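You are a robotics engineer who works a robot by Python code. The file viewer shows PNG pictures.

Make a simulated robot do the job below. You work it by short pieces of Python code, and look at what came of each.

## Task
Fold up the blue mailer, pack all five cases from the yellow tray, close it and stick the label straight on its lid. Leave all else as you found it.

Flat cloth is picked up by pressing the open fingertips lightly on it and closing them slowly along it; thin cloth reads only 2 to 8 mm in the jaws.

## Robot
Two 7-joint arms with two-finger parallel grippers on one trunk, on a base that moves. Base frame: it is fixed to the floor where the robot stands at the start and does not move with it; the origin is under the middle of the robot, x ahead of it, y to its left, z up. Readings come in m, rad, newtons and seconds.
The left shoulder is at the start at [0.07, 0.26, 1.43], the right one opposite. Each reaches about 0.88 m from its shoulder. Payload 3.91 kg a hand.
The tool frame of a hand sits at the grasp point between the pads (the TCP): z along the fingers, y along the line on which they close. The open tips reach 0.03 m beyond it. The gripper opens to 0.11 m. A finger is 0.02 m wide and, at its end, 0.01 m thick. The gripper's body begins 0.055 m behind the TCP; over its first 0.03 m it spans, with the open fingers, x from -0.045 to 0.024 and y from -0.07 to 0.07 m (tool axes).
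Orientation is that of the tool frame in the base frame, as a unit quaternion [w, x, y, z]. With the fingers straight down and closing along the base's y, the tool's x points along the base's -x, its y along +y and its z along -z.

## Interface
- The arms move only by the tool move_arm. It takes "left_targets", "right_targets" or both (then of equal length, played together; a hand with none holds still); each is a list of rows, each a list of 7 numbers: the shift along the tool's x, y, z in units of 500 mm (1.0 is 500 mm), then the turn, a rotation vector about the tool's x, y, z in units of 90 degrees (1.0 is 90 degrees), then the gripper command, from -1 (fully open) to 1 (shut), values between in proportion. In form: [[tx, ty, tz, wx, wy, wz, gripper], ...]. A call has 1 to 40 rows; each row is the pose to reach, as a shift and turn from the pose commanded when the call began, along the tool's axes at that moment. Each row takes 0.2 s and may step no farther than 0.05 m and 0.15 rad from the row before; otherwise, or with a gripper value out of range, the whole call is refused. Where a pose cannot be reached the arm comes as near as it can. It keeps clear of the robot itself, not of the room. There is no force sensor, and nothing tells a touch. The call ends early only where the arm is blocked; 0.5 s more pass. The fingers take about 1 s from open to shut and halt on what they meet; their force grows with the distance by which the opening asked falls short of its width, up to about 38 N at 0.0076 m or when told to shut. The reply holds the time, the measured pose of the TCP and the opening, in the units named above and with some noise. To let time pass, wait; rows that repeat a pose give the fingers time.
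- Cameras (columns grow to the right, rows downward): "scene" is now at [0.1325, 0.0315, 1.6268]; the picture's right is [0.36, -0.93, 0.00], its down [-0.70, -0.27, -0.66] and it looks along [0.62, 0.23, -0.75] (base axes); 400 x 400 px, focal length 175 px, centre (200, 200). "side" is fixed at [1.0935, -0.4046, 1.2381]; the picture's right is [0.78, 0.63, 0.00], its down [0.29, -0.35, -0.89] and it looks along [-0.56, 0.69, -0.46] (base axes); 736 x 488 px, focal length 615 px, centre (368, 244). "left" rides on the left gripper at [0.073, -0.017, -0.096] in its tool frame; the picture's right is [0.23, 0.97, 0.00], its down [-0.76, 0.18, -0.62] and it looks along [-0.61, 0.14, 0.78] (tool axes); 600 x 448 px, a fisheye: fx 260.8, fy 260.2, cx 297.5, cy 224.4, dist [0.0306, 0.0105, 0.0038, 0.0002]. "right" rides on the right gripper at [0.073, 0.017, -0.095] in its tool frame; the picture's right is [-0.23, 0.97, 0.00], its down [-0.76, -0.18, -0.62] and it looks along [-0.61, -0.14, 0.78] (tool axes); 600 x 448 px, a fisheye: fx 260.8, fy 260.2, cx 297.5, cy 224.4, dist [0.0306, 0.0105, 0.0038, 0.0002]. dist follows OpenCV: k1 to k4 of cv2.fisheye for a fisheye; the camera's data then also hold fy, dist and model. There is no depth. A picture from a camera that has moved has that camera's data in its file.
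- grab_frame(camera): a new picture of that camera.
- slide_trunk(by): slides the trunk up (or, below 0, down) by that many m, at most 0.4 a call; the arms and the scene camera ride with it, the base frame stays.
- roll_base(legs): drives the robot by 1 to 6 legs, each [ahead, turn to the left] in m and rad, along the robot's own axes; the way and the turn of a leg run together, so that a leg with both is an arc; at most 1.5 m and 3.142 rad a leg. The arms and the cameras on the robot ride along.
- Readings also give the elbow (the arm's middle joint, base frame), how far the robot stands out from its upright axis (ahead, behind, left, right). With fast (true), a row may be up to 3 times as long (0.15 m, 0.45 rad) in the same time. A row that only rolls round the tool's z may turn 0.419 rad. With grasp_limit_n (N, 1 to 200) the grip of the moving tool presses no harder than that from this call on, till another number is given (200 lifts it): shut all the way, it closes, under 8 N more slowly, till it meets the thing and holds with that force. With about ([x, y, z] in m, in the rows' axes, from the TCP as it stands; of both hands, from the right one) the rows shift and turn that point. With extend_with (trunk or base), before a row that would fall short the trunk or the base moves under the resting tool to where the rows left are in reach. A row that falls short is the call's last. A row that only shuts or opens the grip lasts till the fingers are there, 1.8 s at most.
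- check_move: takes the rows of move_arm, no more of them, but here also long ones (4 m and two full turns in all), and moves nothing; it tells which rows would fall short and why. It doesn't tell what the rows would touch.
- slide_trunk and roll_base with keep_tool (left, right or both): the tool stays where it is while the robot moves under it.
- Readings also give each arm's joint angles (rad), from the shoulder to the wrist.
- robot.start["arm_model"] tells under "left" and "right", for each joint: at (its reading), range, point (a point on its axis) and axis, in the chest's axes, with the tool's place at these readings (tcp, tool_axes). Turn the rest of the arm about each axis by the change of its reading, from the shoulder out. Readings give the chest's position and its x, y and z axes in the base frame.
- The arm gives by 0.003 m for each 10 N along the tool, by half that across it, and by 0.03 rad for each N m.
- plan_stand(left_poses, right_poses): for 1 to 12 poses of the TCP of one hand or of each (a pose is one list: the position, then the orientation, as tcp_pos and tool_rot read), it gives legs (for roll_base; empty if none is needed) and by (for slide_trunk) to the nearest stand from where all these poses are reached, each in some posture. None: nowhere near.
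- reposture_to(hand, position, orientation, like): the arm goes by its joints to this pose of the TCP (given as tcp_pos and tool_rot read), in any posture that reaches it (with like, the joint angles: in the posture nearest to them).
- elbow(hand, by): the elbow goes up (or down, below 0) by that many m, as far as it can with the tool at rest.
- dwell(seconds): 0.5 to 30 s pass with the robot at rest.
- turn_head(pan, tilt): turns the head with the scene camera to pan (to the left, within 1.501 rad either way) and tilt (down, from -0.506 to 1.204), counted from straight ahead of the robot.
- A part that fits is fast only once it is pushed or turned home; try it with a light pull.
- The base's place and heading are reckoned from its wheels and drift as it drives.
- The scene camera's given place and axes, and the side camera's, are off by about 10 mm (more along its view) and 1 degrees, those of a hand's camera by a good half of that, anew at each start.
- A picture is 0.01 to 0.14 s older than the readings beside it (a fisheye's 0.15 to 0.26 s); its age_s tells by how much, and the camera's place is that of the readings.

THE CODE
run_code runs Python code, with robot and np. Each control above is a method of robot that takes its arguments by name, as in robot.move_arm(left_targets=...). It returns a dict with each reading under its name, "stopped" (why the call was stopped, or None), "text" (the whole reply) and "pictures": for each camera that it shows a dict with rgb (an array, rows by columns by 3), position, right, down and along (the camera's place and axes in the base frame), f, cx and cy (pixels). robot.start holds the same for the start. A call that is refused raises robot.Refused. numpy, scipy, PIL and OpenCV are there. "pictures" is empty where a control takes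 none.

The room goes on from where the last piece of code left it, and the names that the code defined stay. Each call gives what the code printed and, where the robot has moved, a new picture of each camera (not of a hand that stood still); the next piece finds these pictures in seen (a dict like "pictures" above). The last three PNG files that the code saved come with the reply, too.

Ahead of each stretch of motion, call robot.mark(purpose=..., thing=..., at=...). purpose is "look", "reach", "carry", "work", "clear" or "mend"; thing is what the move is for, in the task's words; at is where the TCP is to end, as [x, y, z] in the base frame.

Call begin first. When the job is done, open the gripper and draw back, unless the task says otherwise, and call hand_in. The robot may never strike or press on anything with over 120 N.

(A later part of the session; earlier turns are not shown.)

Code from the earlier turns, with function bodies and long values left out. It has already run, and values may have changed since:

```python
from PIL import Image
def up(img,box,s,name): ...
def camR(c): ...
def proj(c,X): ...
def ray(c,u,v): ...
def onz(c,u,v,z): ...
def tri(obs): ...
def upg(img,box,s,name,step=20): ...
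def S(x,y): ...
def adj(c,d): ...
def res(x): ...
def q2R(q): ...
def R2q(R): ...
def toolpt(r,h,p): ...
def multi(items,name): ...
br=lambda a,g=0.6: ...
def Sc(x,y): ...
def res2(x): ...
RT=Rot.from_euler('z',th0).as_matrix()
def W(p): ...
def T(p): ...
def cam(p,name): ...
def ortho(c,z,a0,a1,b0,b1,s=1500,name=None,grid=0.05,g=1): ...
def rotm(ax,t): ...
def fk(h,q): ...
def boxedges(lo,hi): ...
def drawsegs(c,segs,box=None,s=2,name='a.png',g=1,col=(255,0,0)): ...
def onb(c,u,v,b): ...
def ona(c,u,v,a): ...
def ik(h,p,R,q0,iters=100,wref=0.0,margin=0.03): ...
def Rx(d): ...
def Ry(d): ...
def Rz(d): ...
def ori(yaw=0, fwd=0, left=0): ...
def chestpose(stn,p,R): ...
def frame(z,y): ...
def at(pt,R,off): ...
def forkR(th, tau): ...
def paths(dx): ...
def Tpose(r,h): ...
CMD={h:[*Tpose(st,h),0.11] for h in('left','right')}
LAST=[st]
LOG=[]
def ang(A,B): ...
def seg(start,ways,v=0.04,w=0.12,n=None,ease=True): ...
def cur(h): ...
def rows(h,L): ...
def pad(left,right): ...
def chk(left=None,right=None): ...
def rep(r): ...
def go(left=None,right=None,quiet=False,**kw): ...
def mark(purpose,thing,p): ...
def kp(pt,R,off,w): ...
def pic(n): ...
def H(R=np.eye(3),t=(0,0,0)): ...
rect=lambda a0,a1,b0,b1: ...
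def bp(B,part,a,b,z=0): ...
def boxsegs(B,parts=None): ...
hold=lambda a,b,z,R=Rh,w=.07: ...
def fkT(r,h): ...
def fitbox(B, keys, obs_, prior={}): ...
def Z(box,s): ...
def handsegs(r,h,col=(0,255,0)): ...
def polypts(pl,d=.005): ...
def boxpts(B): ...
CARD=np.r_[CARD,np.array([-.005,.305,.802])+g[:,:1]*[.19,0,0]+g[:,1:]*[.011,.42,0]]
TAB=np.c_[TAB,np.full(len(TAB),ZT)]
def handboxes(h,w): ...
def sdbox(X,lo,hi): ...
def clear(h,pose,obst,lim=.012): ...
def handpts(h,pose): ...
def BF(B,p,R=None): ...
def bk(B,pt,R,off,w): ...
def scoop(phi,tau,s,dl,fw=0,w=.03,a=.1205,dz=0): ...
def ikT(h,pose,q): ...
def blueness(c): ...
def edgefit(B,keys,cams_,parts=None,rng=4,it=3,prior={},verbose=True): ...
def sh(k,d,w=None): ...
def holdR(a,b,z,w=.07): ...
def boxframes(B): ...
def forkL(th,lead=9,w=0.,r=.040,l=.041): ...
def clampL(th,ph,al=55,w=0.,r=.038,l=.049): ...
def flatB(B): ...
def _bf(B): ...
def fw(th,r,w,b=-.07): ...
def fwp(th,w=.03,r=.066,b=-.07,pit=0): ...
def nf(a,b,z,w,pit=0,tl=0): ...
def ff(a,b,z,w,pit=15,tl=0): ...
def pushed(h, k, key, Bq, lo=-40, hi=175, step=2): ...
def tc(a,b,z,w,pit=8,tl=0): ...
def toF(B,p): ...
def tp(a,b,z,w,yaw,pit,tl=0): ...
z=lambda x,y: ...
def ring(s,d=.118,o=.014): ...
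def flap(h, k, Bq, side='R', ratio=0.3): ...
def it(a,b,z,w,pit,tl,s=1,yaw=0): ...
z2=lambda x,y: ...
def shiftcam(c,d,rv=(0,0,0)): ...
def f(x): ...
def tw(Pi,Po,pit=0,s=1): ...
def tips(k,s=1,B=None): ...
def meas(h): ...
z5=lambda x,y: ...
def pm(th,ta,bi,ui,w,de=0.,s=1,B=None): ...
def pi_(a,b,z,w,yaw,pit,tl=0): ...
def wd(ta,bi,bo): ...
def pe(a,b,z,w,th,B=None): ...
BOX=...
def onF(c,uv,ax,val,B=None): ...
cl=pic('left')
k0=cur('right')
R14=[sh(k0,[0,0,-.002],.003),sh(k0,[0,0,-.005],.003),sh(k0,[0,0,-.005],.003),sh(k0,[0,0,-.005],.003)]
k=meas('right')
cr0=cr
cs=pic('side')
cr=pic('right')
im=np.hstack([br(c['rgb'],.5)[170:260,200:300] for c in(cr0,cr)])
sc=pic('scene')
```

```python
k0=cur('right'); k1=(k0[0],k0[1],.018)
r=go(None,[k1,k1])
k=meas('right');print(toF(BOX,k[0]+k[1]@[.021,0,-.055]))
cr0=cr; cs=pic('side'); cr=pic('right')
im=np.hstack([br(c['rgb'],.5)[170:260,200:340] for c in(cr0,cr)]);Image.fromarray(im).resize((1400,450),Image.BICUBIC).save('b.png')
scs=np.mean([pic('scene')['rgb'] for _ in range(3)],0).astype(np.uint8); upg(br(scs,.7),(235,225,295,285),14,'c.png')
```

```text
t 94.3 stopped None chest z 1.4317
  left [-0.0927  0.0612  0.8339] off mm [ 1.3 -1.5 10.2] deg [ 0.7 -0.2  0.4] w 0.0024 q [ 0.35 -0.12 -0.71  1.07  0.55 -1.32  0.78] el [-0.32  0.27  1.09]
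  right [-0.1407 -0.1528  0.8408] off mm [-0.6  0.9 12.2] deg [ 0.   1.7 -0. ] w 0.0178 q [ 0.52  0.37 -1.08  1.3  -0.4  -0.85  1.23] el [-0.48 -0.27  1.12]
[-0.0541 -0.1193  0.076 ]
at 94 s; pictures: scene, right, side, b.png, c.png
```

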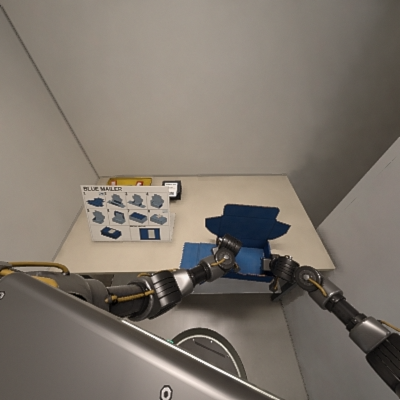

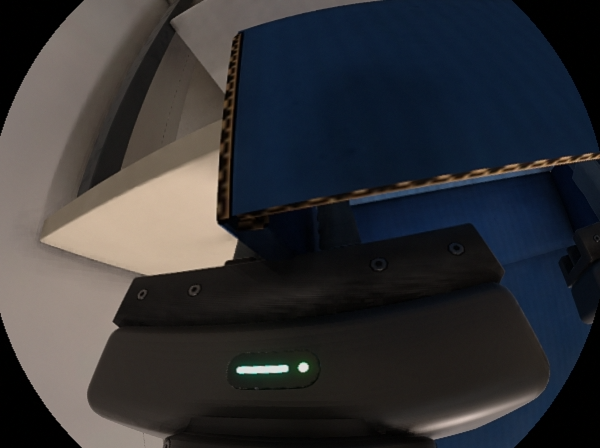

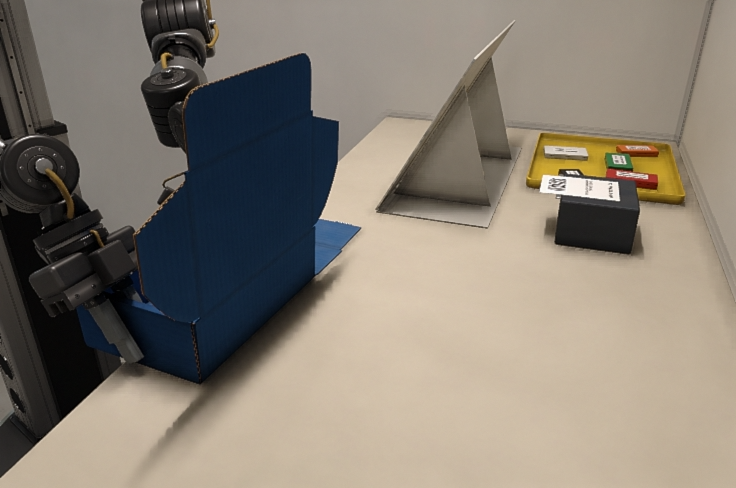

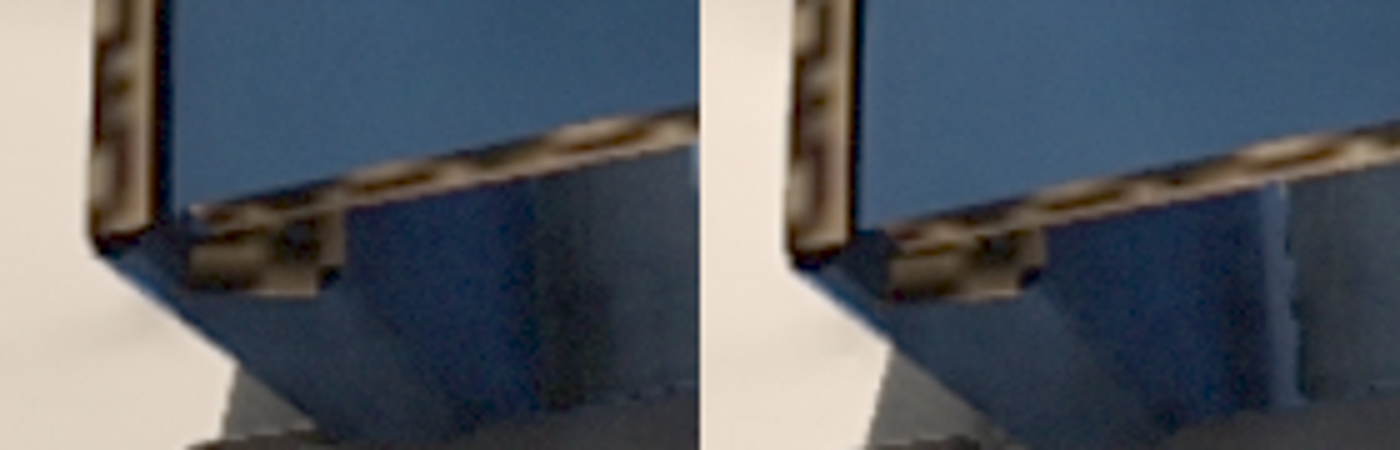

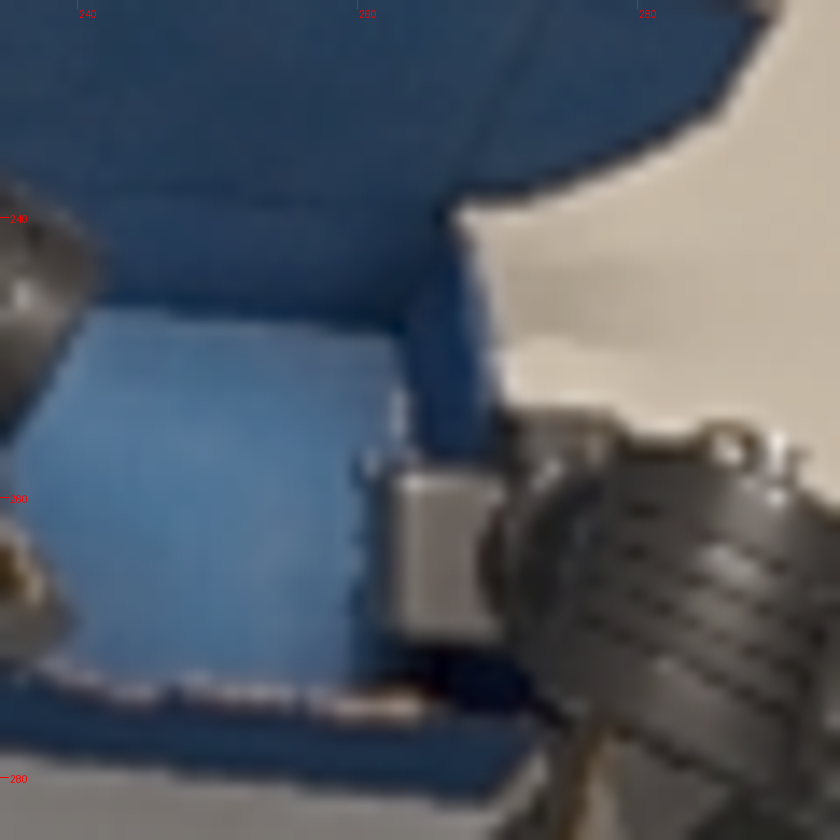

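```python
k0=cur('right'); k1=sh(k0,[0,0,.024],.02)
r=go(None,seg(k0,[k1],n=3,ease=False))
k=meas('right');print(toF(BOX,k[0]+k[1]@[.021,0,-.055]))
cr0=cr; cs=pic('side'); cr=pic('right')
upg(br(cr['rgb'],.45),(190,120,400,280),6,'b.png',20)
scs=np.mean([pic('scene')['rgb'] for _ in range(3)],0).astype(np.uint8); upg(br(scs,.7),(235,225,295,285),14,'c.png')
upg(br(cs['rgb'],.6),(60,270,230,390),7,'a.png')
```

```text
t 95.7 stopped None chest z 1.4312
  left [-0.0927  0.0611  0.8339] off mm [ 1.2 -1.6 10.2] deg [ 0.8 -0.1  0.6] w 0.0024 q [ 0.34 -0.12 -0.72  1.08  0.55 -1.33  0.78] el [-0.32  0.28  1.09]
  right [-0.1414 -0.1545  0.852 ] off mm [-1.3 -0.7 -0.6] deg [-0.2 -0.1  0.2] w 0.0199 q [ 0.52  0.4  -1.09  1.37 -0.37 -0.87  1.22] el [-0.49 -0.28  1.12]
[-0.0558 -0.1212  0.0858]
at 96 s; pictures: scene, right, side, b.png, c.png, a.png
```

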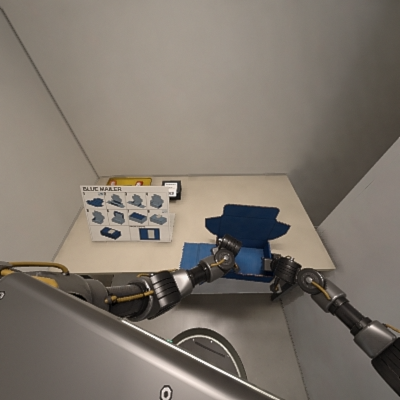

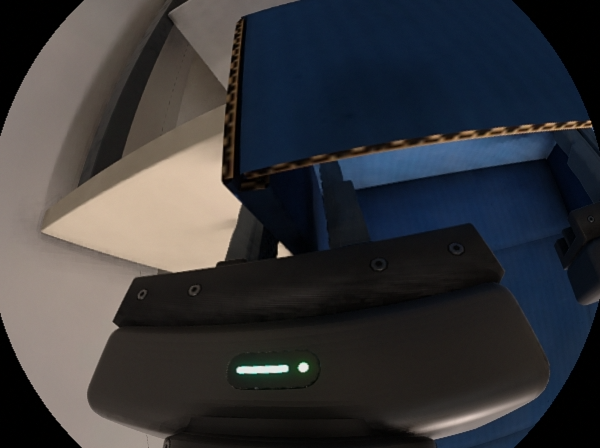

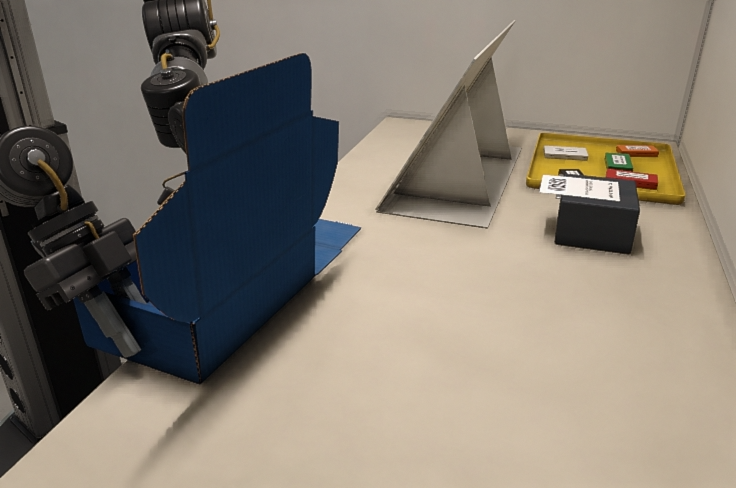

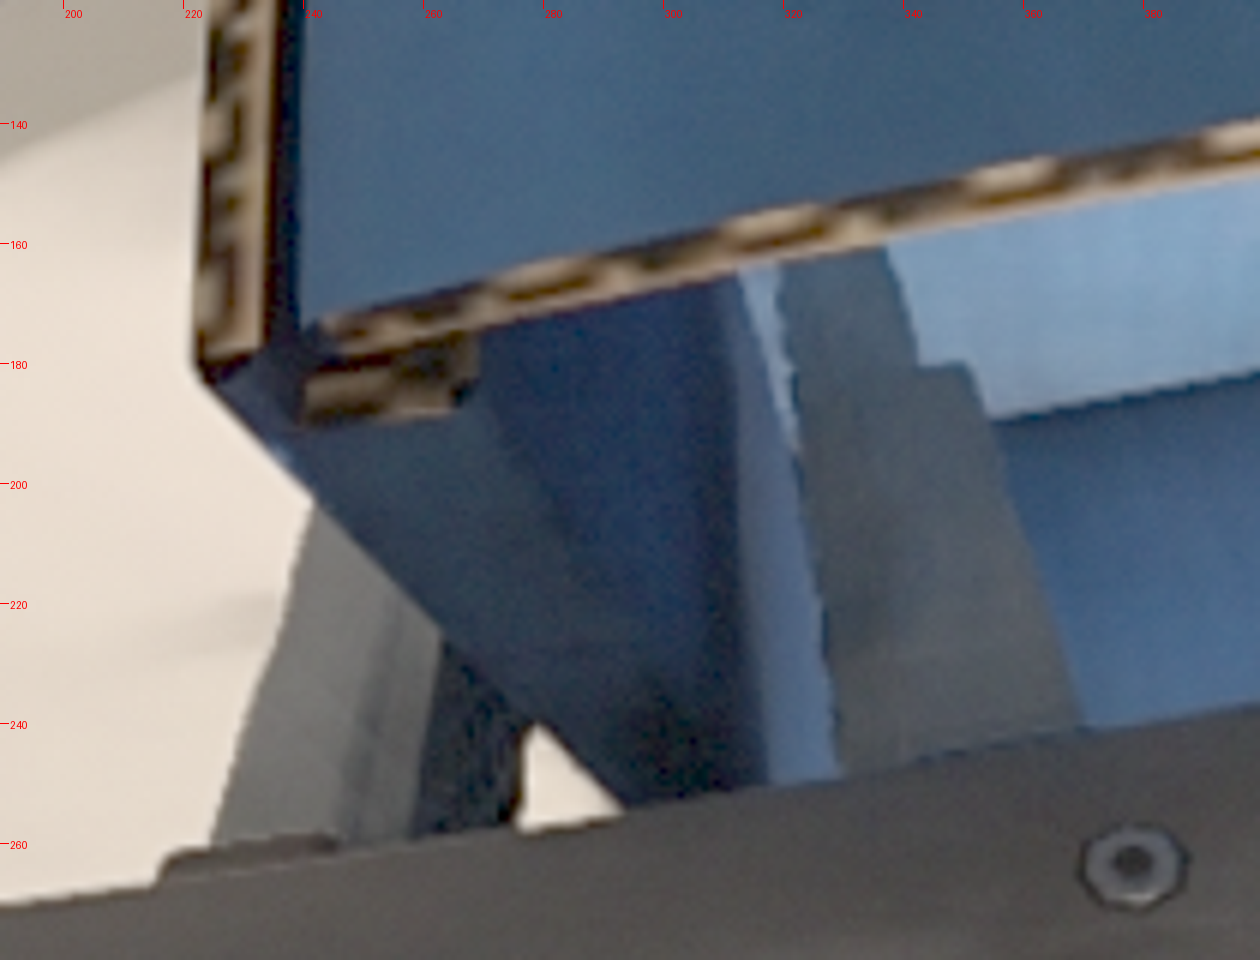

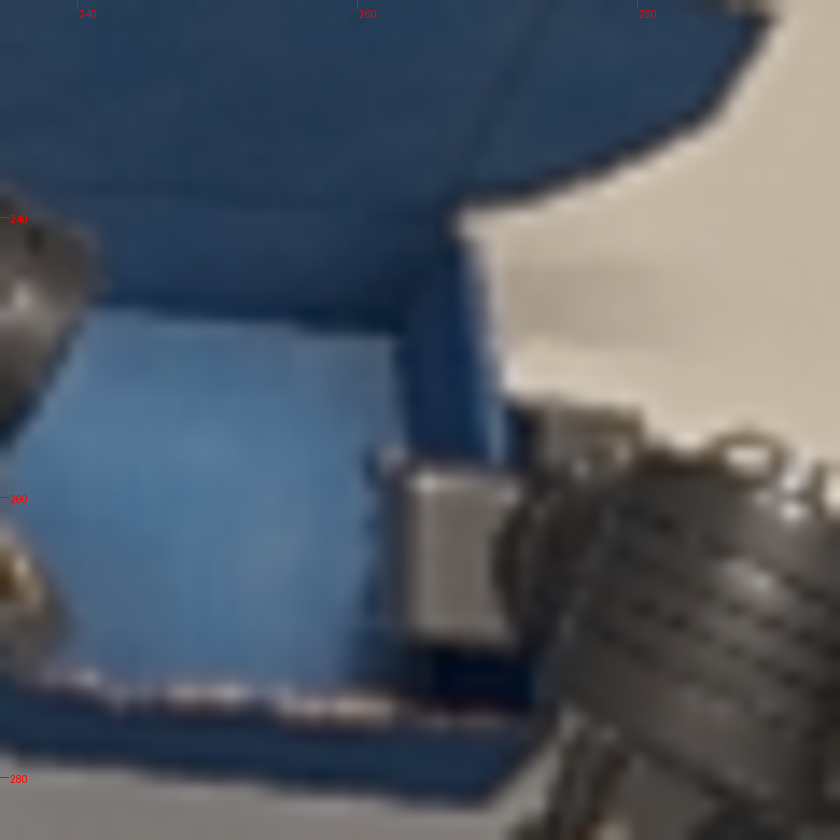

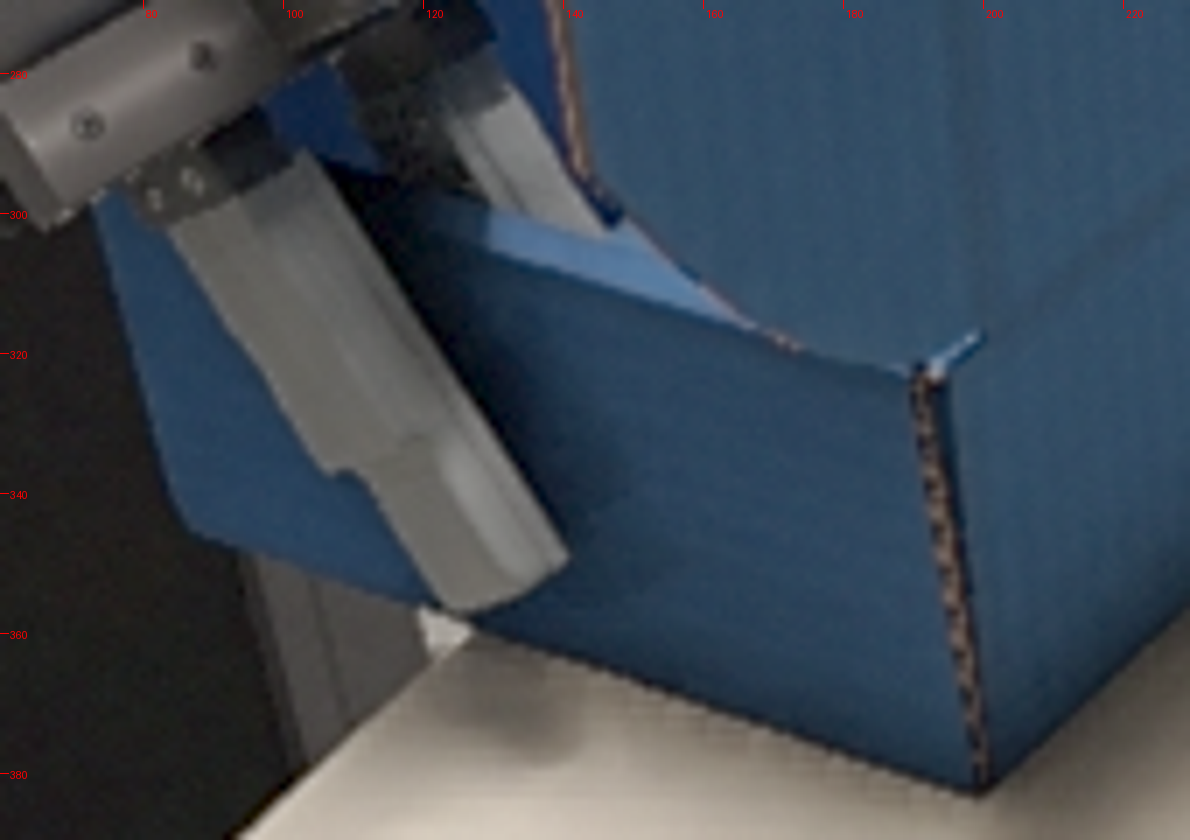

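```python
BOX.update(sR=90,iR=180,F=87.5,eFR=90,eBR=90)
BOX=edgefit(BOX,['a','b','yaw','B','lid'],[cs],parts=['B','lid','tuck','wL','wR','sL','iL','floor'])
def FM(B): return boxframes(B)['floor']
def ride(k,B0,B1):
    M=FM(B1)@np.linalg.inv(FM(B0));return (M[:3,:3]@k[0]+M[:3,3],M[:3,:3]@k[1],k[2])
def turned(B,dy,pt=(0,-.122),d=(0,0)):
    c=BF(B,[*pt,0]);B1={**B,'yaw':B['yaw']+dy};c1=BF(B1,[*pt,0])
    return {**B1,'a':B1['a']+c[0]-c1[0]+d[0],'b':B1['b']+c[1]-c1[1]+d[1]}
def ease01(n): u=np.arange(1,n+1)/n;return u*u*(3-2*u)
def nfL(a,b,z,w,yaw=-90,pit=8,tl=0,B=None): return bk(B or BOX,[a,b,z],ori(yaw,pit,tl),[0,-w/2,.03],w)
k=cur('left');print(toF(BOX,k[0]+k[1][:,2]*.03),toF(BOX,meas('left')[0]+k[1][:,2]*.03),np.round(FM(BOX)[:3,:3].T@k[1],2))
L0=sh(cur('left'),[0,0,.022],.016)
WL=[tp(-.008,.092,.03,.02,15,14,4),tp(-.035,.115,.075,.04,-12,12,2),tp(-.058,.16,.10,.075,-50,10),nfL(-.128,.176,.092,.095,-76,9)]
L1=seg(L0,WL,v=.03,w=.14)
obs_=boxpts({**BOX,'eBL':52});RH=handpts('right',cur('right'))
q=np.array(LAST[0]['left_joint angles'])
for k in L1:
    q,e=ikT('left',k,q);print(*tips(k),clear('left',k,{**obs_,'R':RH,'tab':TAB,'card':CARD},.012),np.round(q,2),round(e,4))
B2=turned(BOX,8);print({k:round(B2[k],4) for k in('a','b','yaw')},BF(B2,[-.078,.243,0]))
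```

```text
{'a': -0.1173, 'b': -0.0348, 'yaw': -6.6362, 'B': 86.6551, 'lid': -0.5261} n 175 med 0.13
[ 0.0192  0.1022 -0.0085] [0.0206 0.1007 0.0017] [[-0.91 -0.34  0.24]
 [-0.33  0.94  0.09]
 [-0.26  0.   -0.97]]
[0.0019 0.1096 0.0203] [0.0088 0.0883 0.0203] 0.0175 [] [ 0.31 -0.08 -0.77  1.21  0.58 -1.41  0.76] 0.0
[-0.0163  0.1078  0.0368] [-0.0108  0.0813  0.0365] 0.0221 [] [ 0.3  -0.04 -0.84  1.33  0.57 -1.49  0.72] 0.0
[-0.0235  0.1161  0.0523] [-0.0211  0.0836  0.0512] 0.0276 [] [ 0.29  0.01 -0.86  1.44  0.52 -1.56  0.65] 0.0
[-0.0273  0.127   0.0654] [-0.0296  0.0889  0.0632] 0.0332 [] [ 0.28  0.04 -0.85  1.52  0.47 -1.62  0.56] 0.0
[-0.0297  0.1382  0.0759] [-0.038   0.0948  0.0726] 0.0393 [] [ 0.26  0.07 -0.83  1.59  0.41 -1.66  0.46] 0.0
[-0.0309  0.1489  0.0842] [-0.047   0.1007  0.0796] 0.046 [] [ 0.23  0.08 -0.8   1.65  0.36 -1.69  0.36] 0.0
[-0.0303  0.1599  0.0919] [-0.0559  0.1078  0.0859] 0.0533 [] [ 0.21  0.1  -0.76  1.71  0.3  -1.71  0.24] 0.0
[-0.0288  0.1702  0.0985] [-0.0651  0.116   0.0909] 0.0606 [] [ 0.18  0.11 -0.72  1.76  0.25 -1.73  0.12] 0.0
[-0.027   0.1793  0.1032] [-0.0749  0.1252  0.0942] 0.0678 [] [ 0.15  0.11 -0.68  1.8   0.21 -1.75 -0.01] 0.0
[-0.026   0.187   0.1056] [-0.0857  0.1354  0.095 ] 0.0747 [] [ 0.12  0.12 -0.64  1.83  0.16 -1.75 -0.13] 0.0
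[-0.0263  0.1928  0.1063] [-0.0977  0.1463  0.0943] 0.0811 [] [ 0.09  0.12 -0.6   1.86  0.12 -1.76 -0.26] 0.0
[-0.0278  0.1969  0.1069] [-0.1101  0.1579  0.0935] 0.087 [] [ 0.06  0.12 -0.57  1.89  0.08 -1.77 -0.38] 0.0
[-0.0306  0.1995  0.1072] [-0.1225  0.1702  0.0925] 0.0926 [] [ 0.03  0.12 -0.55  1.92  0.04 -1.77 -0.5 ] 0.0
[-0.0322  0.2002  0.1072] [-0.128  0.176  0.092] 0.095 [] [ 0.02  0.13 -0.54  1.93  0.02 -1.77 -0.55] 0.0
{'a': np.float64(-0.1343), 'b': np.float64(-0.034), 'yaw': 1.3638} [-0.2181  0.2071  0.8032]
at 96 s; pictures: none, as the robot has not moved
```

```python
R0=(cur('right')[0],cur('right')[1],0.)
l0=cur('left')
mark('reach','blue mailer: hold the right wall',R0[0])
go([sh(l0,[0,0,.005]),sh(l0,[0,0,.010]),sh(l0,[0,0,.011],.016)],[R0,R0,R0],quiet=True)
n=len(L1);e=np.r_[0,0,ease01(n-3),1]
Bs=[turned(BOX,8*x) for x in e]
Ll=[sh(l0,[0,0,.012],.016),L0]+[ride(k,BOX,b) for k,b in zip(L1,Bs)]
Rr=[R0,R0]+[ride(R0,BOX,b) for b in Bs]
mark('reach','blue mailer: front-left ear',Ll[-1][0])
r=go(Ll,Rr); BOX={**B2,'eBL':52}
cs=pic('side'); cl=pic('left')
BOX=edgefit(BOX,['a','b','yaw','B','lid'],[cs],parts=['B','lid','tuck','wL','wR','sL','iL','floor'],rng=6)
drawsegs(cs,boxsegs(BOX),(0,40,420,420),2.6,'a.png',.7)
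drawsegs(cl,boxsegs(BOX),None,2,'b.png',.7)
```

```text
t 99.9 stopped None chest z 1.4311
  left [-0.2027  0.1336  0.9313] off mm [ 23.2 -17.8  -0.7] deg [-3.2 -0.5 17.4] w 0.0876 q [ 0.11  0.17 -0.79  1.91  0.21 -1.8  -0.04] el [-0.36  0.41  1.06]
  right [-0.1381 -0.1552  0.8524] off mm [ 2.2 -0.2 -0.2] deg [ 0.2 -0.3 -0.1] w 0.0089 q [ 0.55  0.43 -1.12  1.36 -0.43 -0.77  1.18] el [-0.49 -0.29  1.13]
{'a': -0.1307, 'b': -0.0345, 'yaw': 0.4868, 'B': 84.7553, 'lid': -0.4208} n 198 med 0.16
at 100 s; pictures: scene, right, left, side, a.png, b.png
```

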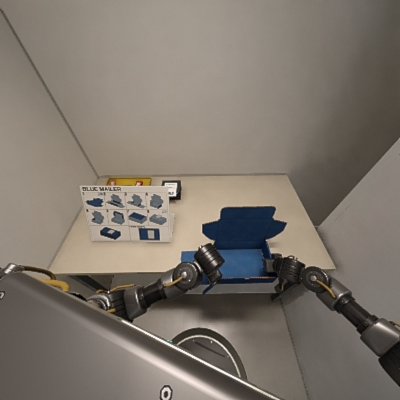

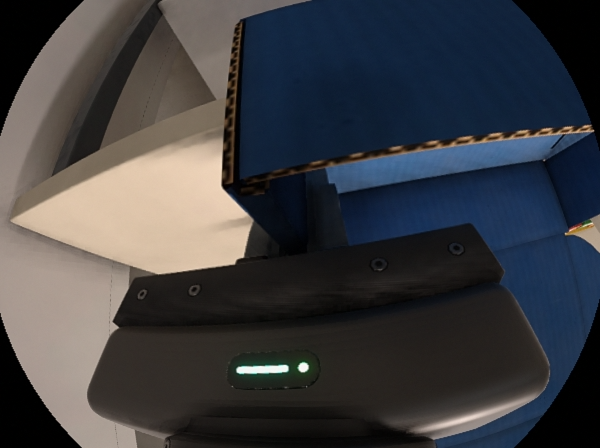

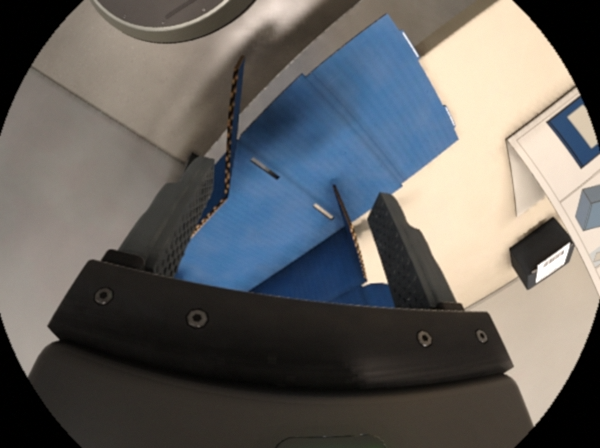

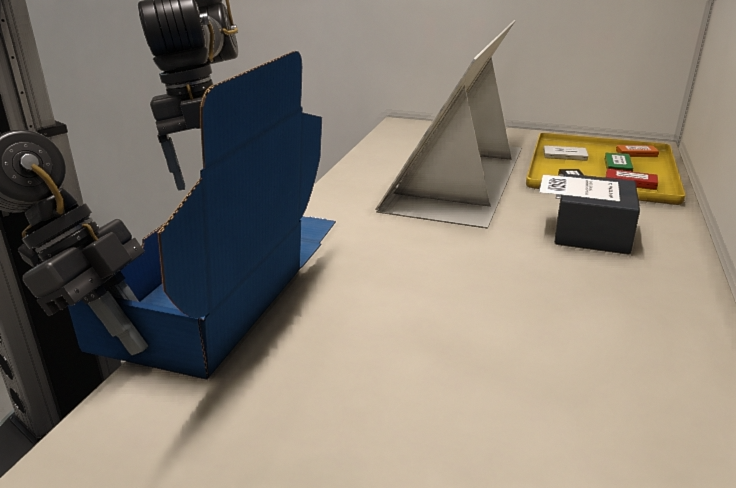

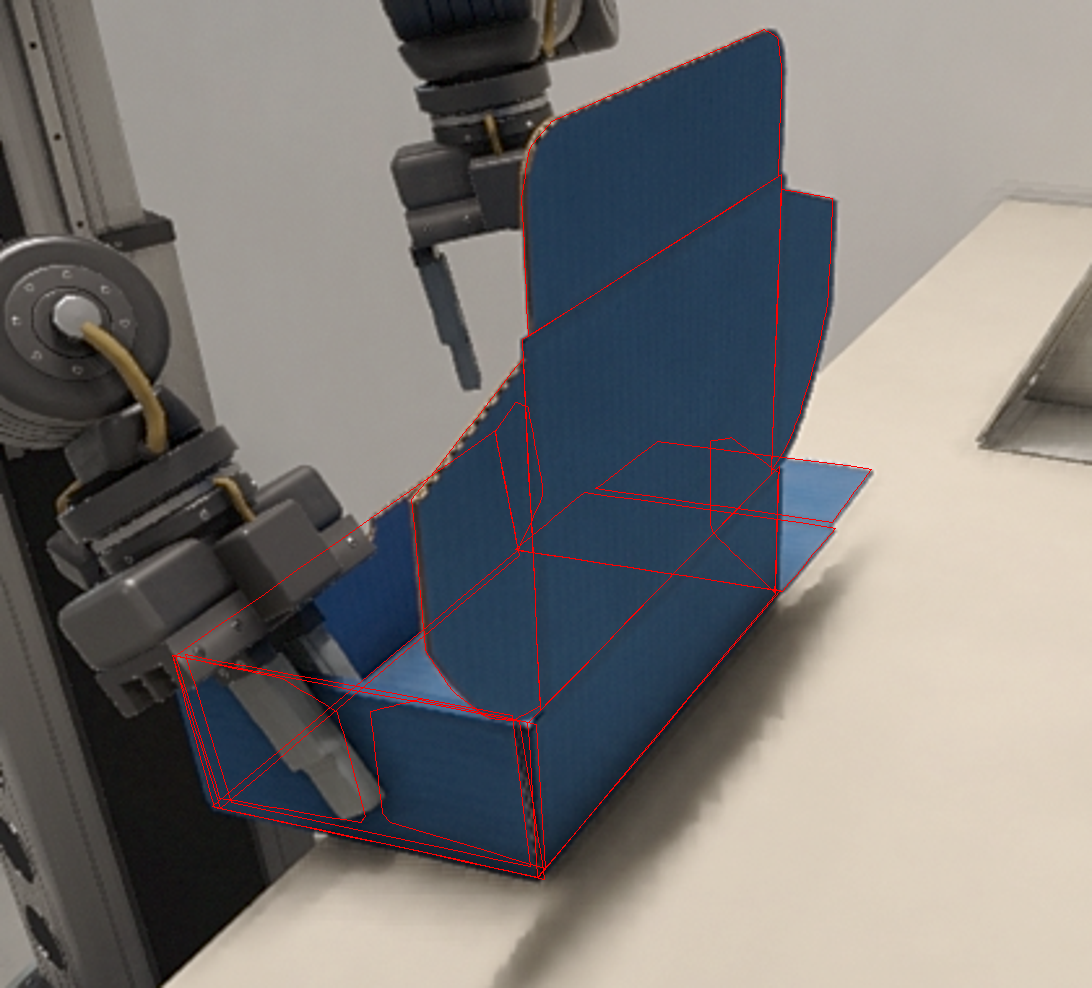

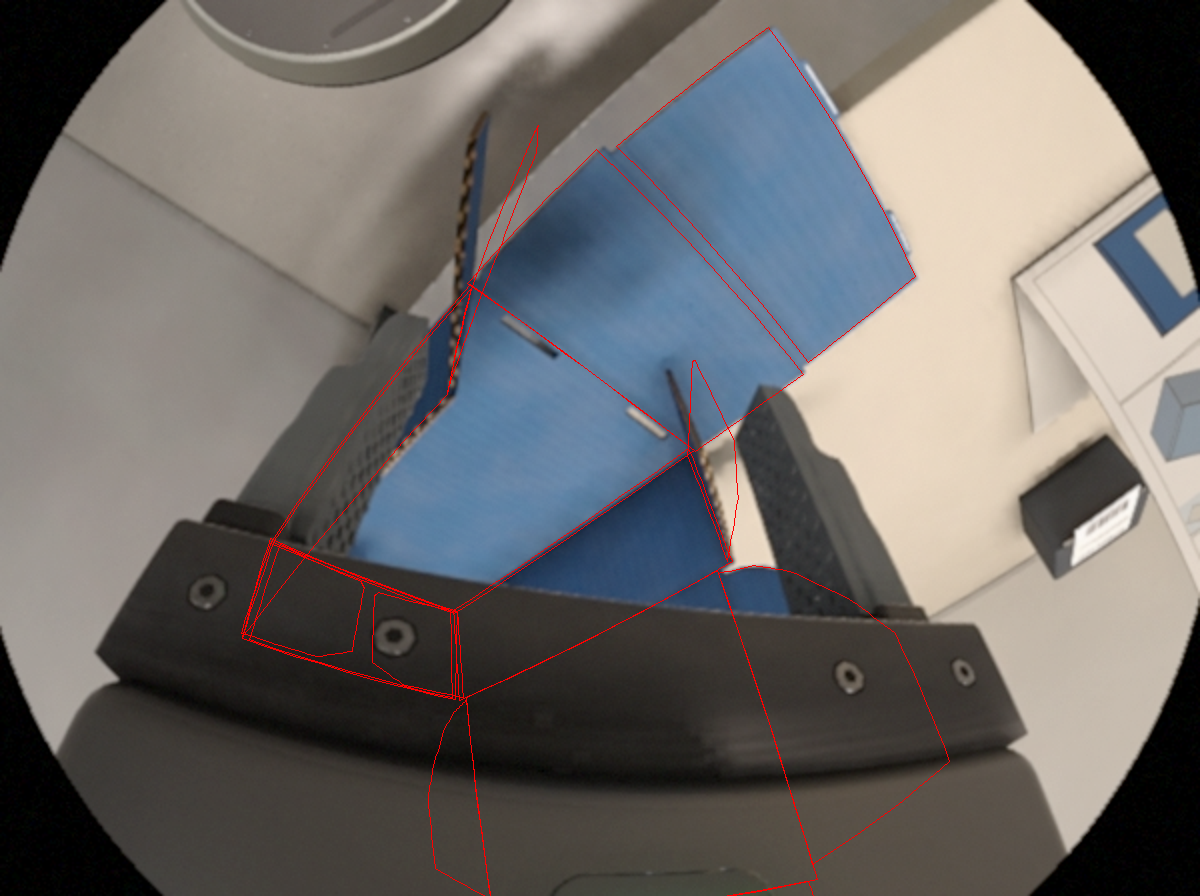

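```python
print(r['text'])
for h,L in(('left',Ll),('right',Rr)):
    m=meas(h)
    print(h,[(i,round(np.linalg.norm(k[0]-m[0])*1000,1),round(np.degrees(ang(k[1],m[1])),1),round(k[2],4)) for i,k in enumerate(L)][-6:])
BOX=fitbox(BOX,['eFL','eBL'],[(cl,'eFL',-.06,.0775,*z2(484,114)),(cl,'eBL',.005,.0775,*z2(668,370))])
```

```text
t: 99.9
left_tcp_pos: [0.3791, 0.1034, 0.9313]
left_tool_rot: [0.065, 0.307, 0.948, 0.051]
left_gripper_width: 0.0876
left_joint angles: [0.106, 0.173, -0.789, 1.909, 0.209, -1.796, -0.038]
left_elbow: [0.135, 0.3064, 1.0586]
left hand out of reach, approached as far as the arm can: row 14 (row 14: the arm would meet the robot's body; short by 0.011 m and 0.122 rad)
right_tcp_pos: [0.5434, -0.1427, 0.8524]
right_tool_rot: [0.256, -0.181, 0.948, 0.051]
right_gripper_width: 0.0089
right_joint angles: [0.55, 0.426, -1.117, 1.363, -0.433, -0.77, 1.178]
right_elbow: [0.2658, -0.3912, 1.1345]
left joints allow a turn about the tool's z of: [0.0, -3.491]
right joints allow a turn about the tool's z of: [2.967, -5.236]
trunk travel left (down, up): [-0.94, 0.0]
robot x, y, heading: [-0.0012, -0.0002, -0.003]
stands out: [0.57, 0.284, 0.375, 0.474]
chest position: [-0.0005, -0.0006, 1.4311]
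chest axes: [[1.0, 0.0, 0.0], [0.0, 1.0, -0.0001], [0.0, 0.0001, 1.0]]
head pan, tilt: [0.365, 0.852]
left [(10, np.float64(24.4), np.float64(14.0), 0.0678), (11, np.float64(11.9), np.float64(7.3), 0.0747), (12, np.float64(1.8), np.float64(0.4), 0.0811), (13, np.float64(13.2), np.float64(6.8), 0.087), (14, np.float64(24.4), np.float64(14.2), 0.0926), (15, np.float64(29.3), np.float64(17.7), 0.095)]
right [(10, np.float64(2.2), np.float64(2.3), 0.0), (11, np.float64(2.2), np.float64(1.4), 0.0), (12, np.float64(2.2), np.float64(0.7), 0.0), (13, np.float64(2.2), np.float64(0.4), 0.0), (14, np.float64(2.2), np.float64(0.4), 0.0), (15, np.float64(2.2), np.float64(0.4), 0.0)]
{'eFL': -32.0718, 'eBL': 62.3329} res [-1.8 11.1 -0.7 -2.1]
at 100 s; pictures: none, as the robot has not moved
```

```python
CMD['left']=[Ll[12][0],Ll[12][1],.087];CMD['right']=list(Rr[13])
def go(left=None,right=None,quiet=False,force=False,**kw):
    left,right=pad(left,right)
    if left: kw['left_targets']=rows('left',left)
    if right: kw['right_targets']=rows('right',right)
    if not force:
        t=robot.check_move(**{k:v for k,v in kw.items() if k.endswith('targets')})['text']
        if 'every row is in reach' not in t: print('CHECK:',t); raise RuntimeError('not run')
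    r=robot.move_arm(**kw); LAST[0]=r
    for h,L in(('left',left),('right',right)):
        if L: CMD[h]=list(L[-1])
    LOG.append((r,{h:list(CMD[h]) for h in CMD}))
    short='out of reach' in r['text']
    if not quiet or r['stopped'] or short: rep(r)
    if r['stopped'] or short: print(r['text']); raise RuntimeError('stopped or short')
    return r
print(tips(cur('left')),tips(meas('left')))
WL2=[nfL(-.118,.146,.092,.09,-58,5),nfL(-.126,.150,.072,.095,-60,4),nfL(-.122,.160,.04,.10,-62,4),nfL(-.095,.180,.025,.10,-72,5),nfL(-.062,.174,.02,.095,-78,5),nfL(-.038,.150,.018,.075,-85,4),nfL(-.026,.120,.016,.052,-90,3),nfL(-.024,.096,.015,.048,-90,2)]
L2=seg(cur('left'),WL2,v=.025,w=.12)
obs_=boxpts(BOX)
for k in L2: print(*tips(k),clear('left',k,{**obs_,'tab':TAB,'card':CARD},.008))
chk(L2)
```

```text
(array([-0.0265,  0.1949,  0.1067]), array([-0.1027,  0.1449,  0.0939]), 0.087) (array([-0.025 ,  0.1948,  0.1052]), array([-0.1021,  0.145 ,  0.0925]), 0.0876)
[-0.0351  0.1957  0.102 ] [-0.1139  0.1455  0.0937] 0.0888 []
[-0.0398  0.1996  0.0798] [-0.1257  0.1496  0.0738] 0.0946 []
[-0.0345  0.2056  0.0571] [-0.1252  0.1554  0.0508] 0.0989 []
[-0.0203  0.2121  0.0404] [-0.1151  0.1674  0.0333] 0.1 ['eFL:f- 3', 'eFL:F- 4']
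[0.0017 0.2129 0.0343] [-0.0974  0.1793  0.0257] 0.1 ['eFL:f- 4', 'eFL:F- -3']
[0.0247 0.2039 0.0304] [-0.0746  0.1783  0.0216] 0.098 []
[0.0402 0.1847 0.027 ] [-0.0535  0.1685  0.0191] 0.0905 []
[0.0417 0.1581 0.0237] [-0.0384  0.1508  0.0181] 0.0757 ['eBL:f+ 0', 'eBL:F+ -2']
[0.0334 0.131  0.0202] [-0.0287  0.1301  0.0166] 0.0572 ['eBL:f+ 4', 'eBL:F+ 2']
[0.0295 0.1067 0.0177] [-0.0244  0.1067  0.0154] 0.049 []
[0.029  0.096  0.0168] [-0.024  0.096  0.015] 0.048 []
check: left hand would fall short: row 1 (row 1: the arm would meet the robot's body; short by 0.008 m and 0.07 rad; another posture of the arm reaches the last pose; with extend_with the robot looks for a place from which the rows are in reach)
at 100 s; pictures: scene, side
```

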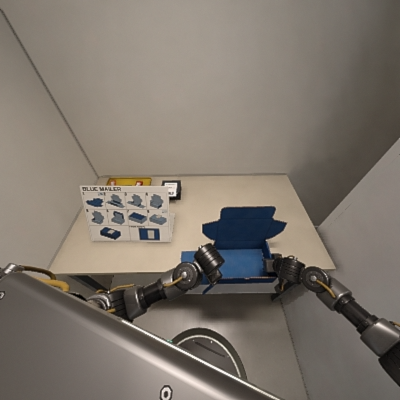

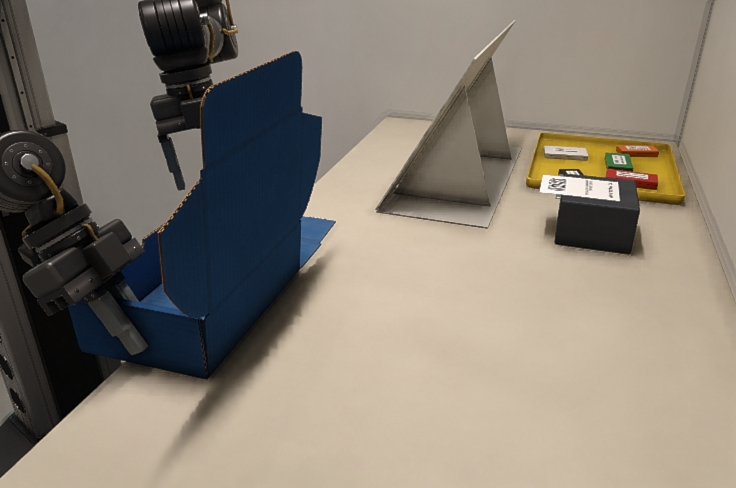

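```python
WL2=[nfL(-.118,.146,.090,.09,-57,10,-7),nfL(-.128,.150,.070,.095,-58,9,-10),nfL(-.124,.160,.04,.10,-62,8,-10),nfL(-.095,.180,.025,.10,-72,6,-9),nfL(-.062,.174,.02,.095,-78,5,-7),nfL(-.038,.150,.018,.075,-85,4,-5),nfL(-.026,.120,.016,.052,-90,3,-3),nfL(-.024,.096,.015,.048,-90,2,-1)]
L2=seg(cur('left'),WL2,v=.025,w=.12)
WL3=[nfL(-.045,.076,.014,.09,-90,2,0),nfL(-.054,.072,.014,.108,-90,2,0)]
L3=seg(L2[-1],WL3,v=.012)
q=np.array(LAST[0]['left_joint angles'])
for k in L2+L3: q,e=ikT('left',k,q);print(*tips(k),clear('left',k,{**obs_,'tab':TAB,'card':CARD},.008),np.round(q[3:],2))
_=chk(L2+L3)
```

```text
[-0.033   0.1964  0.1041] [-0.1097  0.1449  0.0937] 0.088 [] [ 1.95  0.22 -1.74 -0.05]
[-0.043   0.2014  0.0877] [-0.1238  0.1475  0.0825] 0.0923 [] [ 1.97  0.23 -1.61 -0.17]
[-0.0424  0.2066  0.0651] [-0.1283  0.1522  0.0612] 0.0967 [] [ 1.92  0.2  -1.53 -0.27]
[-0.0324  0.2107  0.0444] [-0.1242  0.1598  0.0403] 0.1 [] [ 1.86  0.13 -1.47 -0.38]
[-0.0122  0.2141  0.0342] [-0.1088  0.1733  0.0295] 0.1 ['eFL:f- -5', 'eFL:F- -6'] [ 1.8   0.03 -1.47 -0.53]
[0.0108 0.2119 0.0291] [-0.089   0.1806  0.0237] 0.0998 ['eFL:F- 6'] [ 1.74 -0.04 -1.48 -0.63]
[0.031  0.2004 0.0266] [-0.0675  0.1762  0.0207] 0.0965 [] [ 1.66 -0.07 -1.49 -0.66]
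[0.0417 0.179  0.0245] [-0.0491  0.1646  0.0188] 0.0871 [] [ 1.58 -0.09 -1.5  -0.68]
[0.0405 0.1535 0.0225] [-0.0367  0.1472  0.0178] 0.0726 ['eBL:f+ -2', 'eBL:F+ -2'] [ 1.5  -0.1  -1.51 -0.69]
[0.0326 0.1283 0.0198] [-0.0278  0.1276  0.0164] 0.0555 ['eBL:f+ 7', 'eBL:F+ 3'] [ 1.42 -0.11 -1.51 -0.69]
[0.0294 0.1059 0.0177] [-0.0244  0.1058  0.0154] 0.0488 [] [ 1.33 -0.08 -1.52 -0.66]
[0.029  0.096  0.0168] [-0.024  0.096  0.015] 0.048 [] [ 1.28 -0.07 -1.52 -0.65]
[0.0334 0.0905 0.0169] [-0.0284  0.0905  0.0147] 0.0569 [] [ 1.26 -0.07 -1.52 -0.64]
[0.0433 0.0806 0.0171] [-0.0384  0.0806  0.0142] 0.0767 [] [ 1.22 -0.06 -1.51 -0.63]
[0.0541 0.0738 0.0175] [-0.0491  0.0738  0.0139] 0.0983 [] [ 1.2  -0.05 -1.51 -0.62]
[0.0589 0.072  0.0179] [-0.054  0.072  0.014] 0.108 [] [ 1.19 -0.05 -1.5  -0.62]
check: every row is in reach
at 100 s; pictures: scene, side
```

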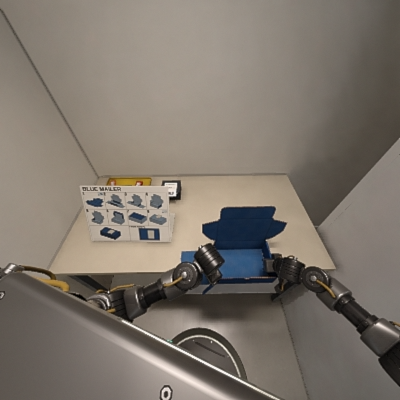

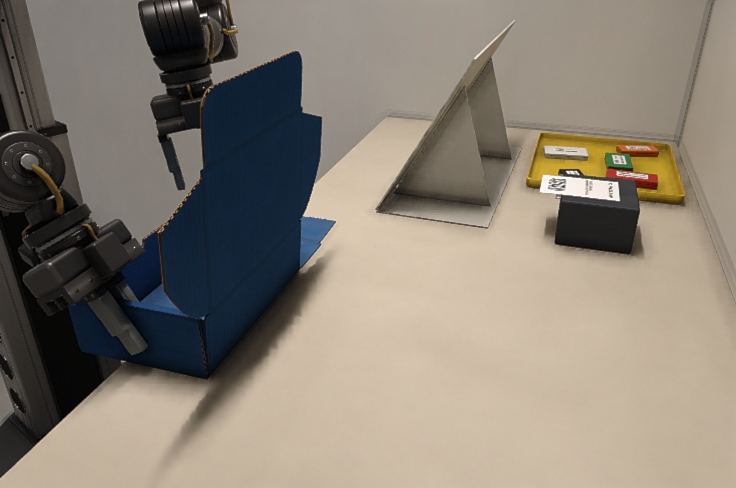

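```python
mark('work','blue mailer: fold in the left ears',L2[-1][0])
r=go(L2)
cs=pic('side'); cl=pic('left')
drawsegs(cl,boxsegs({**BOX,'eFL':135,'eBL':135}),None,2,'b.png',.7)
```

```text
t 103.7 stopped None chest z 1.4311
  left [-0.1345  0.0613  0.8494] off mm [-1.9 -0.7  0.4] deg [ 0.2 -0.1 -0.4] w 0.0482 q [ 0.25 -0.1  -0.47  1.29 -0.06 -1.52 -0.66] el [-0.34  0.3   1.07]
  right [-0.1391 -0.1561  0.8519] off mm [ 1.2 -1.2 -0.7] deg [ 0.1 -0.3  0.1] w 0.0089 q [ 0.55  0.43 -1.12  1.36 -0.44 -0.77  1.18] el [-0.49 -0.29  1.13]
at 104 s; pictures: scene, left, side, b.png
```

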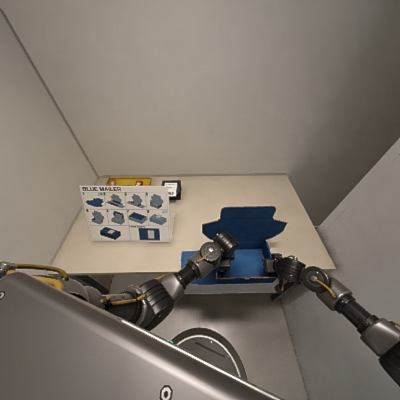

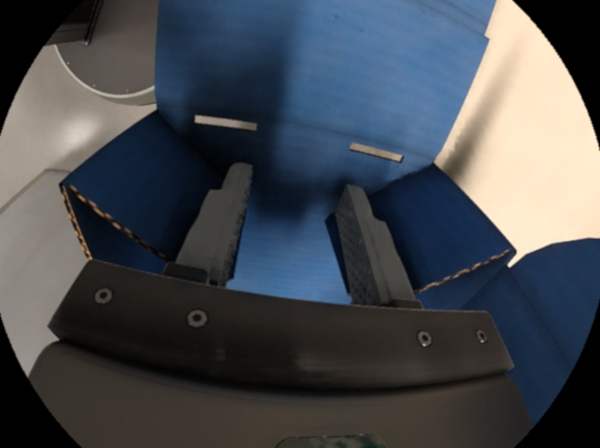

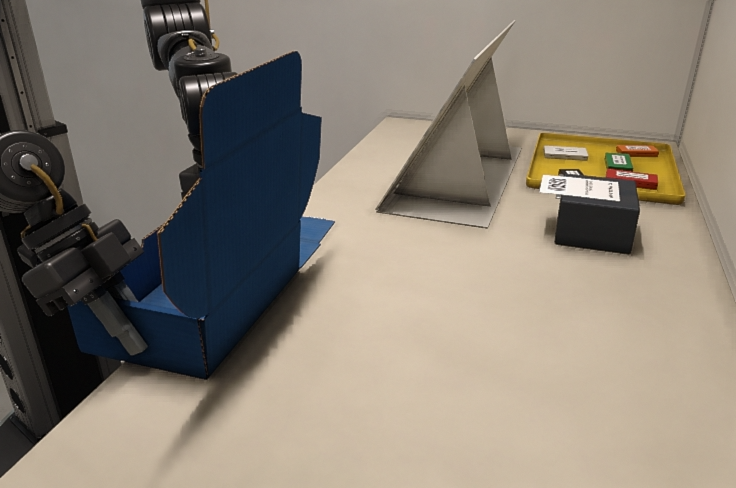

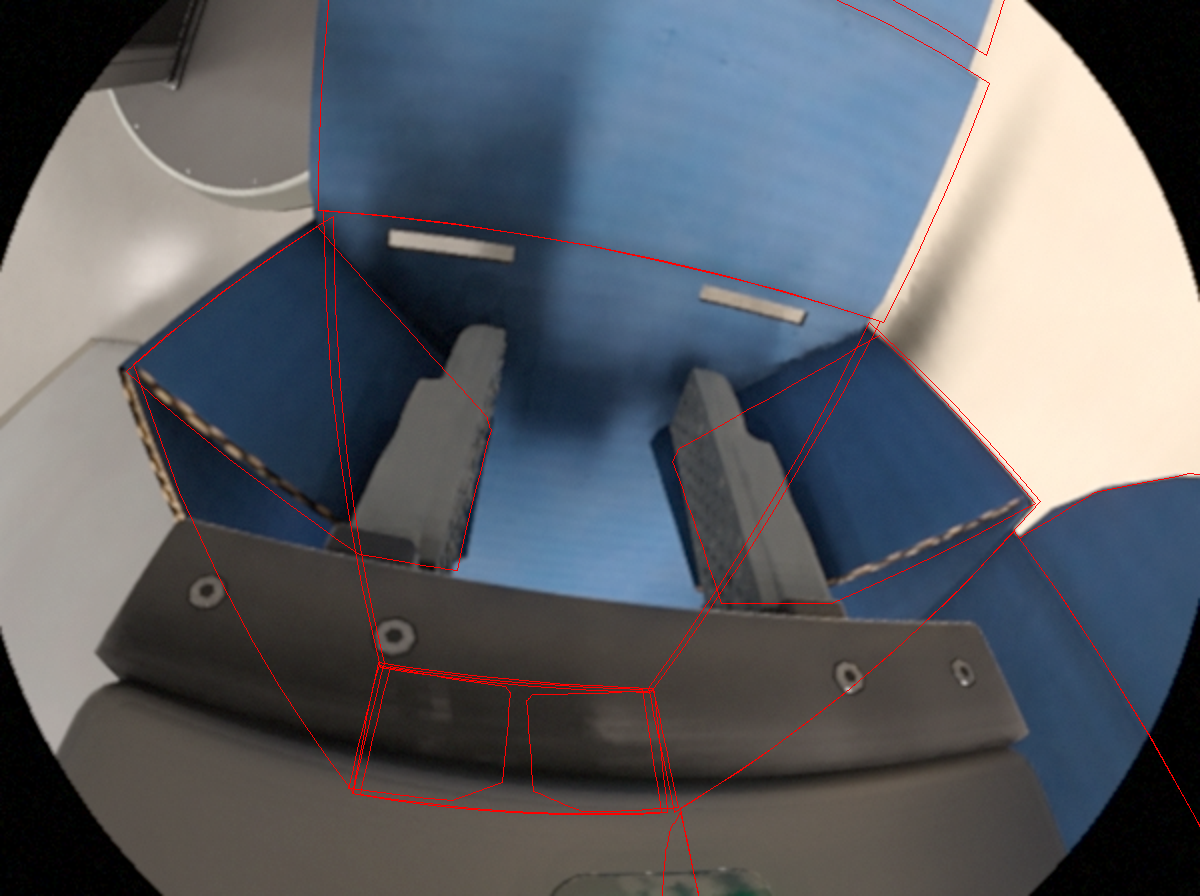

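```python
WL3=[nfL(-.045,.076,.014,.092,-90,2,0),nfL(-.0545,.070,.014,.11,-90,2,0)]
L3=seg(cur('left'),WL3,v=.012);L3+=[L3[-1]]
W1L=[tp(0,.085,.016,.06,-90,3,-1),tp(-.002,.13,.02,.03,-88,5,-5),tp(-.01,.185,.025,.0,-75,13,-8),tp(-.06,.23,.028,0,-40,35,-8),tp(-.105,.243,.012,0,-8,55,-4),tp(-.098,.243,-.015,0,0,60),tp(-.043,.243,-.043,0,0,60)]
L4=seg(L3[-1],W1L,v=.035,w=.14)
W2L=[]
for s,pit,a in((15,60,-.043),(35,60,-.043),(55,58,-.04),(70,53,-.036)):
    b,zz=ring(s); dz=(a+.078)/np.tan(np.radians(pit))*np.cos(np.radians(s))**.5
    W2L.append(tp(a,-b,zz-dz,0,0,pit))
L5=seg(L4[-1],W2L,v=.025,w=.12)
obs_=boxpts({**BOX,'eFL':83,'eBL':83})
q=np.array(LAST[0]['left_joint angles'])
for k in L4: q,e=ikT('left',k,q);print(np.round(toF(BOX,k[0]+k[1][:,2]*.03),3),clear('left',k,{**obs_,'tab':TAB,'card':CARD},.012),np.round(q,2))
_=chk(L3+L4+L5)
mark('work','blue mailer: crease the left ears',L3[-1][0])
r=go(L3)
cl=pic('left');drawsegs(cl,boxsegs({**BOX,'eFL':167,'eBL':167}),None,2,'b.png',.7)
```

```text
[0.    0.071 0.016] [] [ 0.31 -0.14 -0.51  1.19 -0.03 -1.5  -0.64]
[0.    0.079 0.016] [] [ 0.28 -0.12 -0.5   1.23 -0.04 -1.5  -0.64]
[-0.001  0.1    0.017] [] [ 0.22 -0.09 -0.47  1.33 -0.05 -1.5  -0.66]
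[-0.002  0.133  0.02 ] ['eFL:f- -4', 'eFL:F- -5', 'eBL:f+ -5', 'eBL:F+ -4'] [ 0.12 -0.05 -0.39  1.48 -0.07 -1.48 -0.69]
[-0.005  0.164  0.023] [] [ 0.04  0.01 -0.38  1.6  -0.02 -1.44 -0.64]
[-0.01   0.185  0.025] [] [-0.03  0.07 -0.43  1.69  0.07 -1.38 -0.55]
[-0.017  0.198  0.026] [] [-0.07  0.14 -0.52  1.74  0.22 -1.3  -0.47]
[-0.026  0.208  0.026] [] [-0.09  0.21 -0.66  1.78  0.43 -1.23 -0.41]
[-0.036  0.217  0.027] [] [-0.11  0.23 -0.77  1.79  0.68 -1.15 -0.42]
[-0.047  0.224  0.027] [] [-0.15  0.21 -0.82  1.79  0.88 -1.04 -0.45]
[-0.058  0.229  0.028] [] [-0.2   0.18 -0.83  1.79  0.98 -0.91 -0.42]
[-0.07   0.233  0.028] [] [-0.25  0.16 -0.84  1.77  1.03 -0.77 -0.34]
[-0.084  0.237  0.026] [] [-0.3   0.14 -0.86  1.74  1.05 -0.62 -0.22]
[-0.096  0.24   0.023] [] [-0.34  0.11 -0.86  1.68  1.07 -0.48 -0.08]
[-0.104  0.242  0.017] [] [-0.36  0.08 -0.86  1.59  1.09 -0.34  0.07]
[-0.103  0.243  0.004] [] [-0.35  0.02 -0.84  1.43  1.11 -0.19  0.23]
[-0.09   0.243 -0.026] [] [-0.29 -0.04 -0.79  1.21  1.08 -0.07  0.39]
[-0.058  0.243 -0.04 ] [] [-0.22 -0.04 -0.75  1.12  1.03 -0.08  0.44]
[-0.043  0.243 -0.043] ['iL:F+ 8', 'iL:F- 8'] [-0.2  -0.04 -0.74  1.1   1.01 -0.09  0.45]
check: every row is in reach
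t 105.1 stopped None chest z 1.4311
  left [-0.1334  0.0353  0.8483] off mm [-1.5 -0.2 -0.8] deg [ 0.2 -0.3 -0.4] w 0.1095 q [ 0.3  -0.14 -0.52  1.19 -0.04 -1.51 -0.63] el [-0.33  0.28  1.08]
  right [-0.1392 -0.156   0.8519] off mm [ 1.1 -1.1 -0.7] deg [ 0.2 -0.3  0.1] w 0.0089 q [ 0.55  0.43 -1.12  1.36 -0.44 -0.77  1.18] el [-0.49 -0.29  1.13]
at 105 s; pictures: scene, left, side, b.png
```

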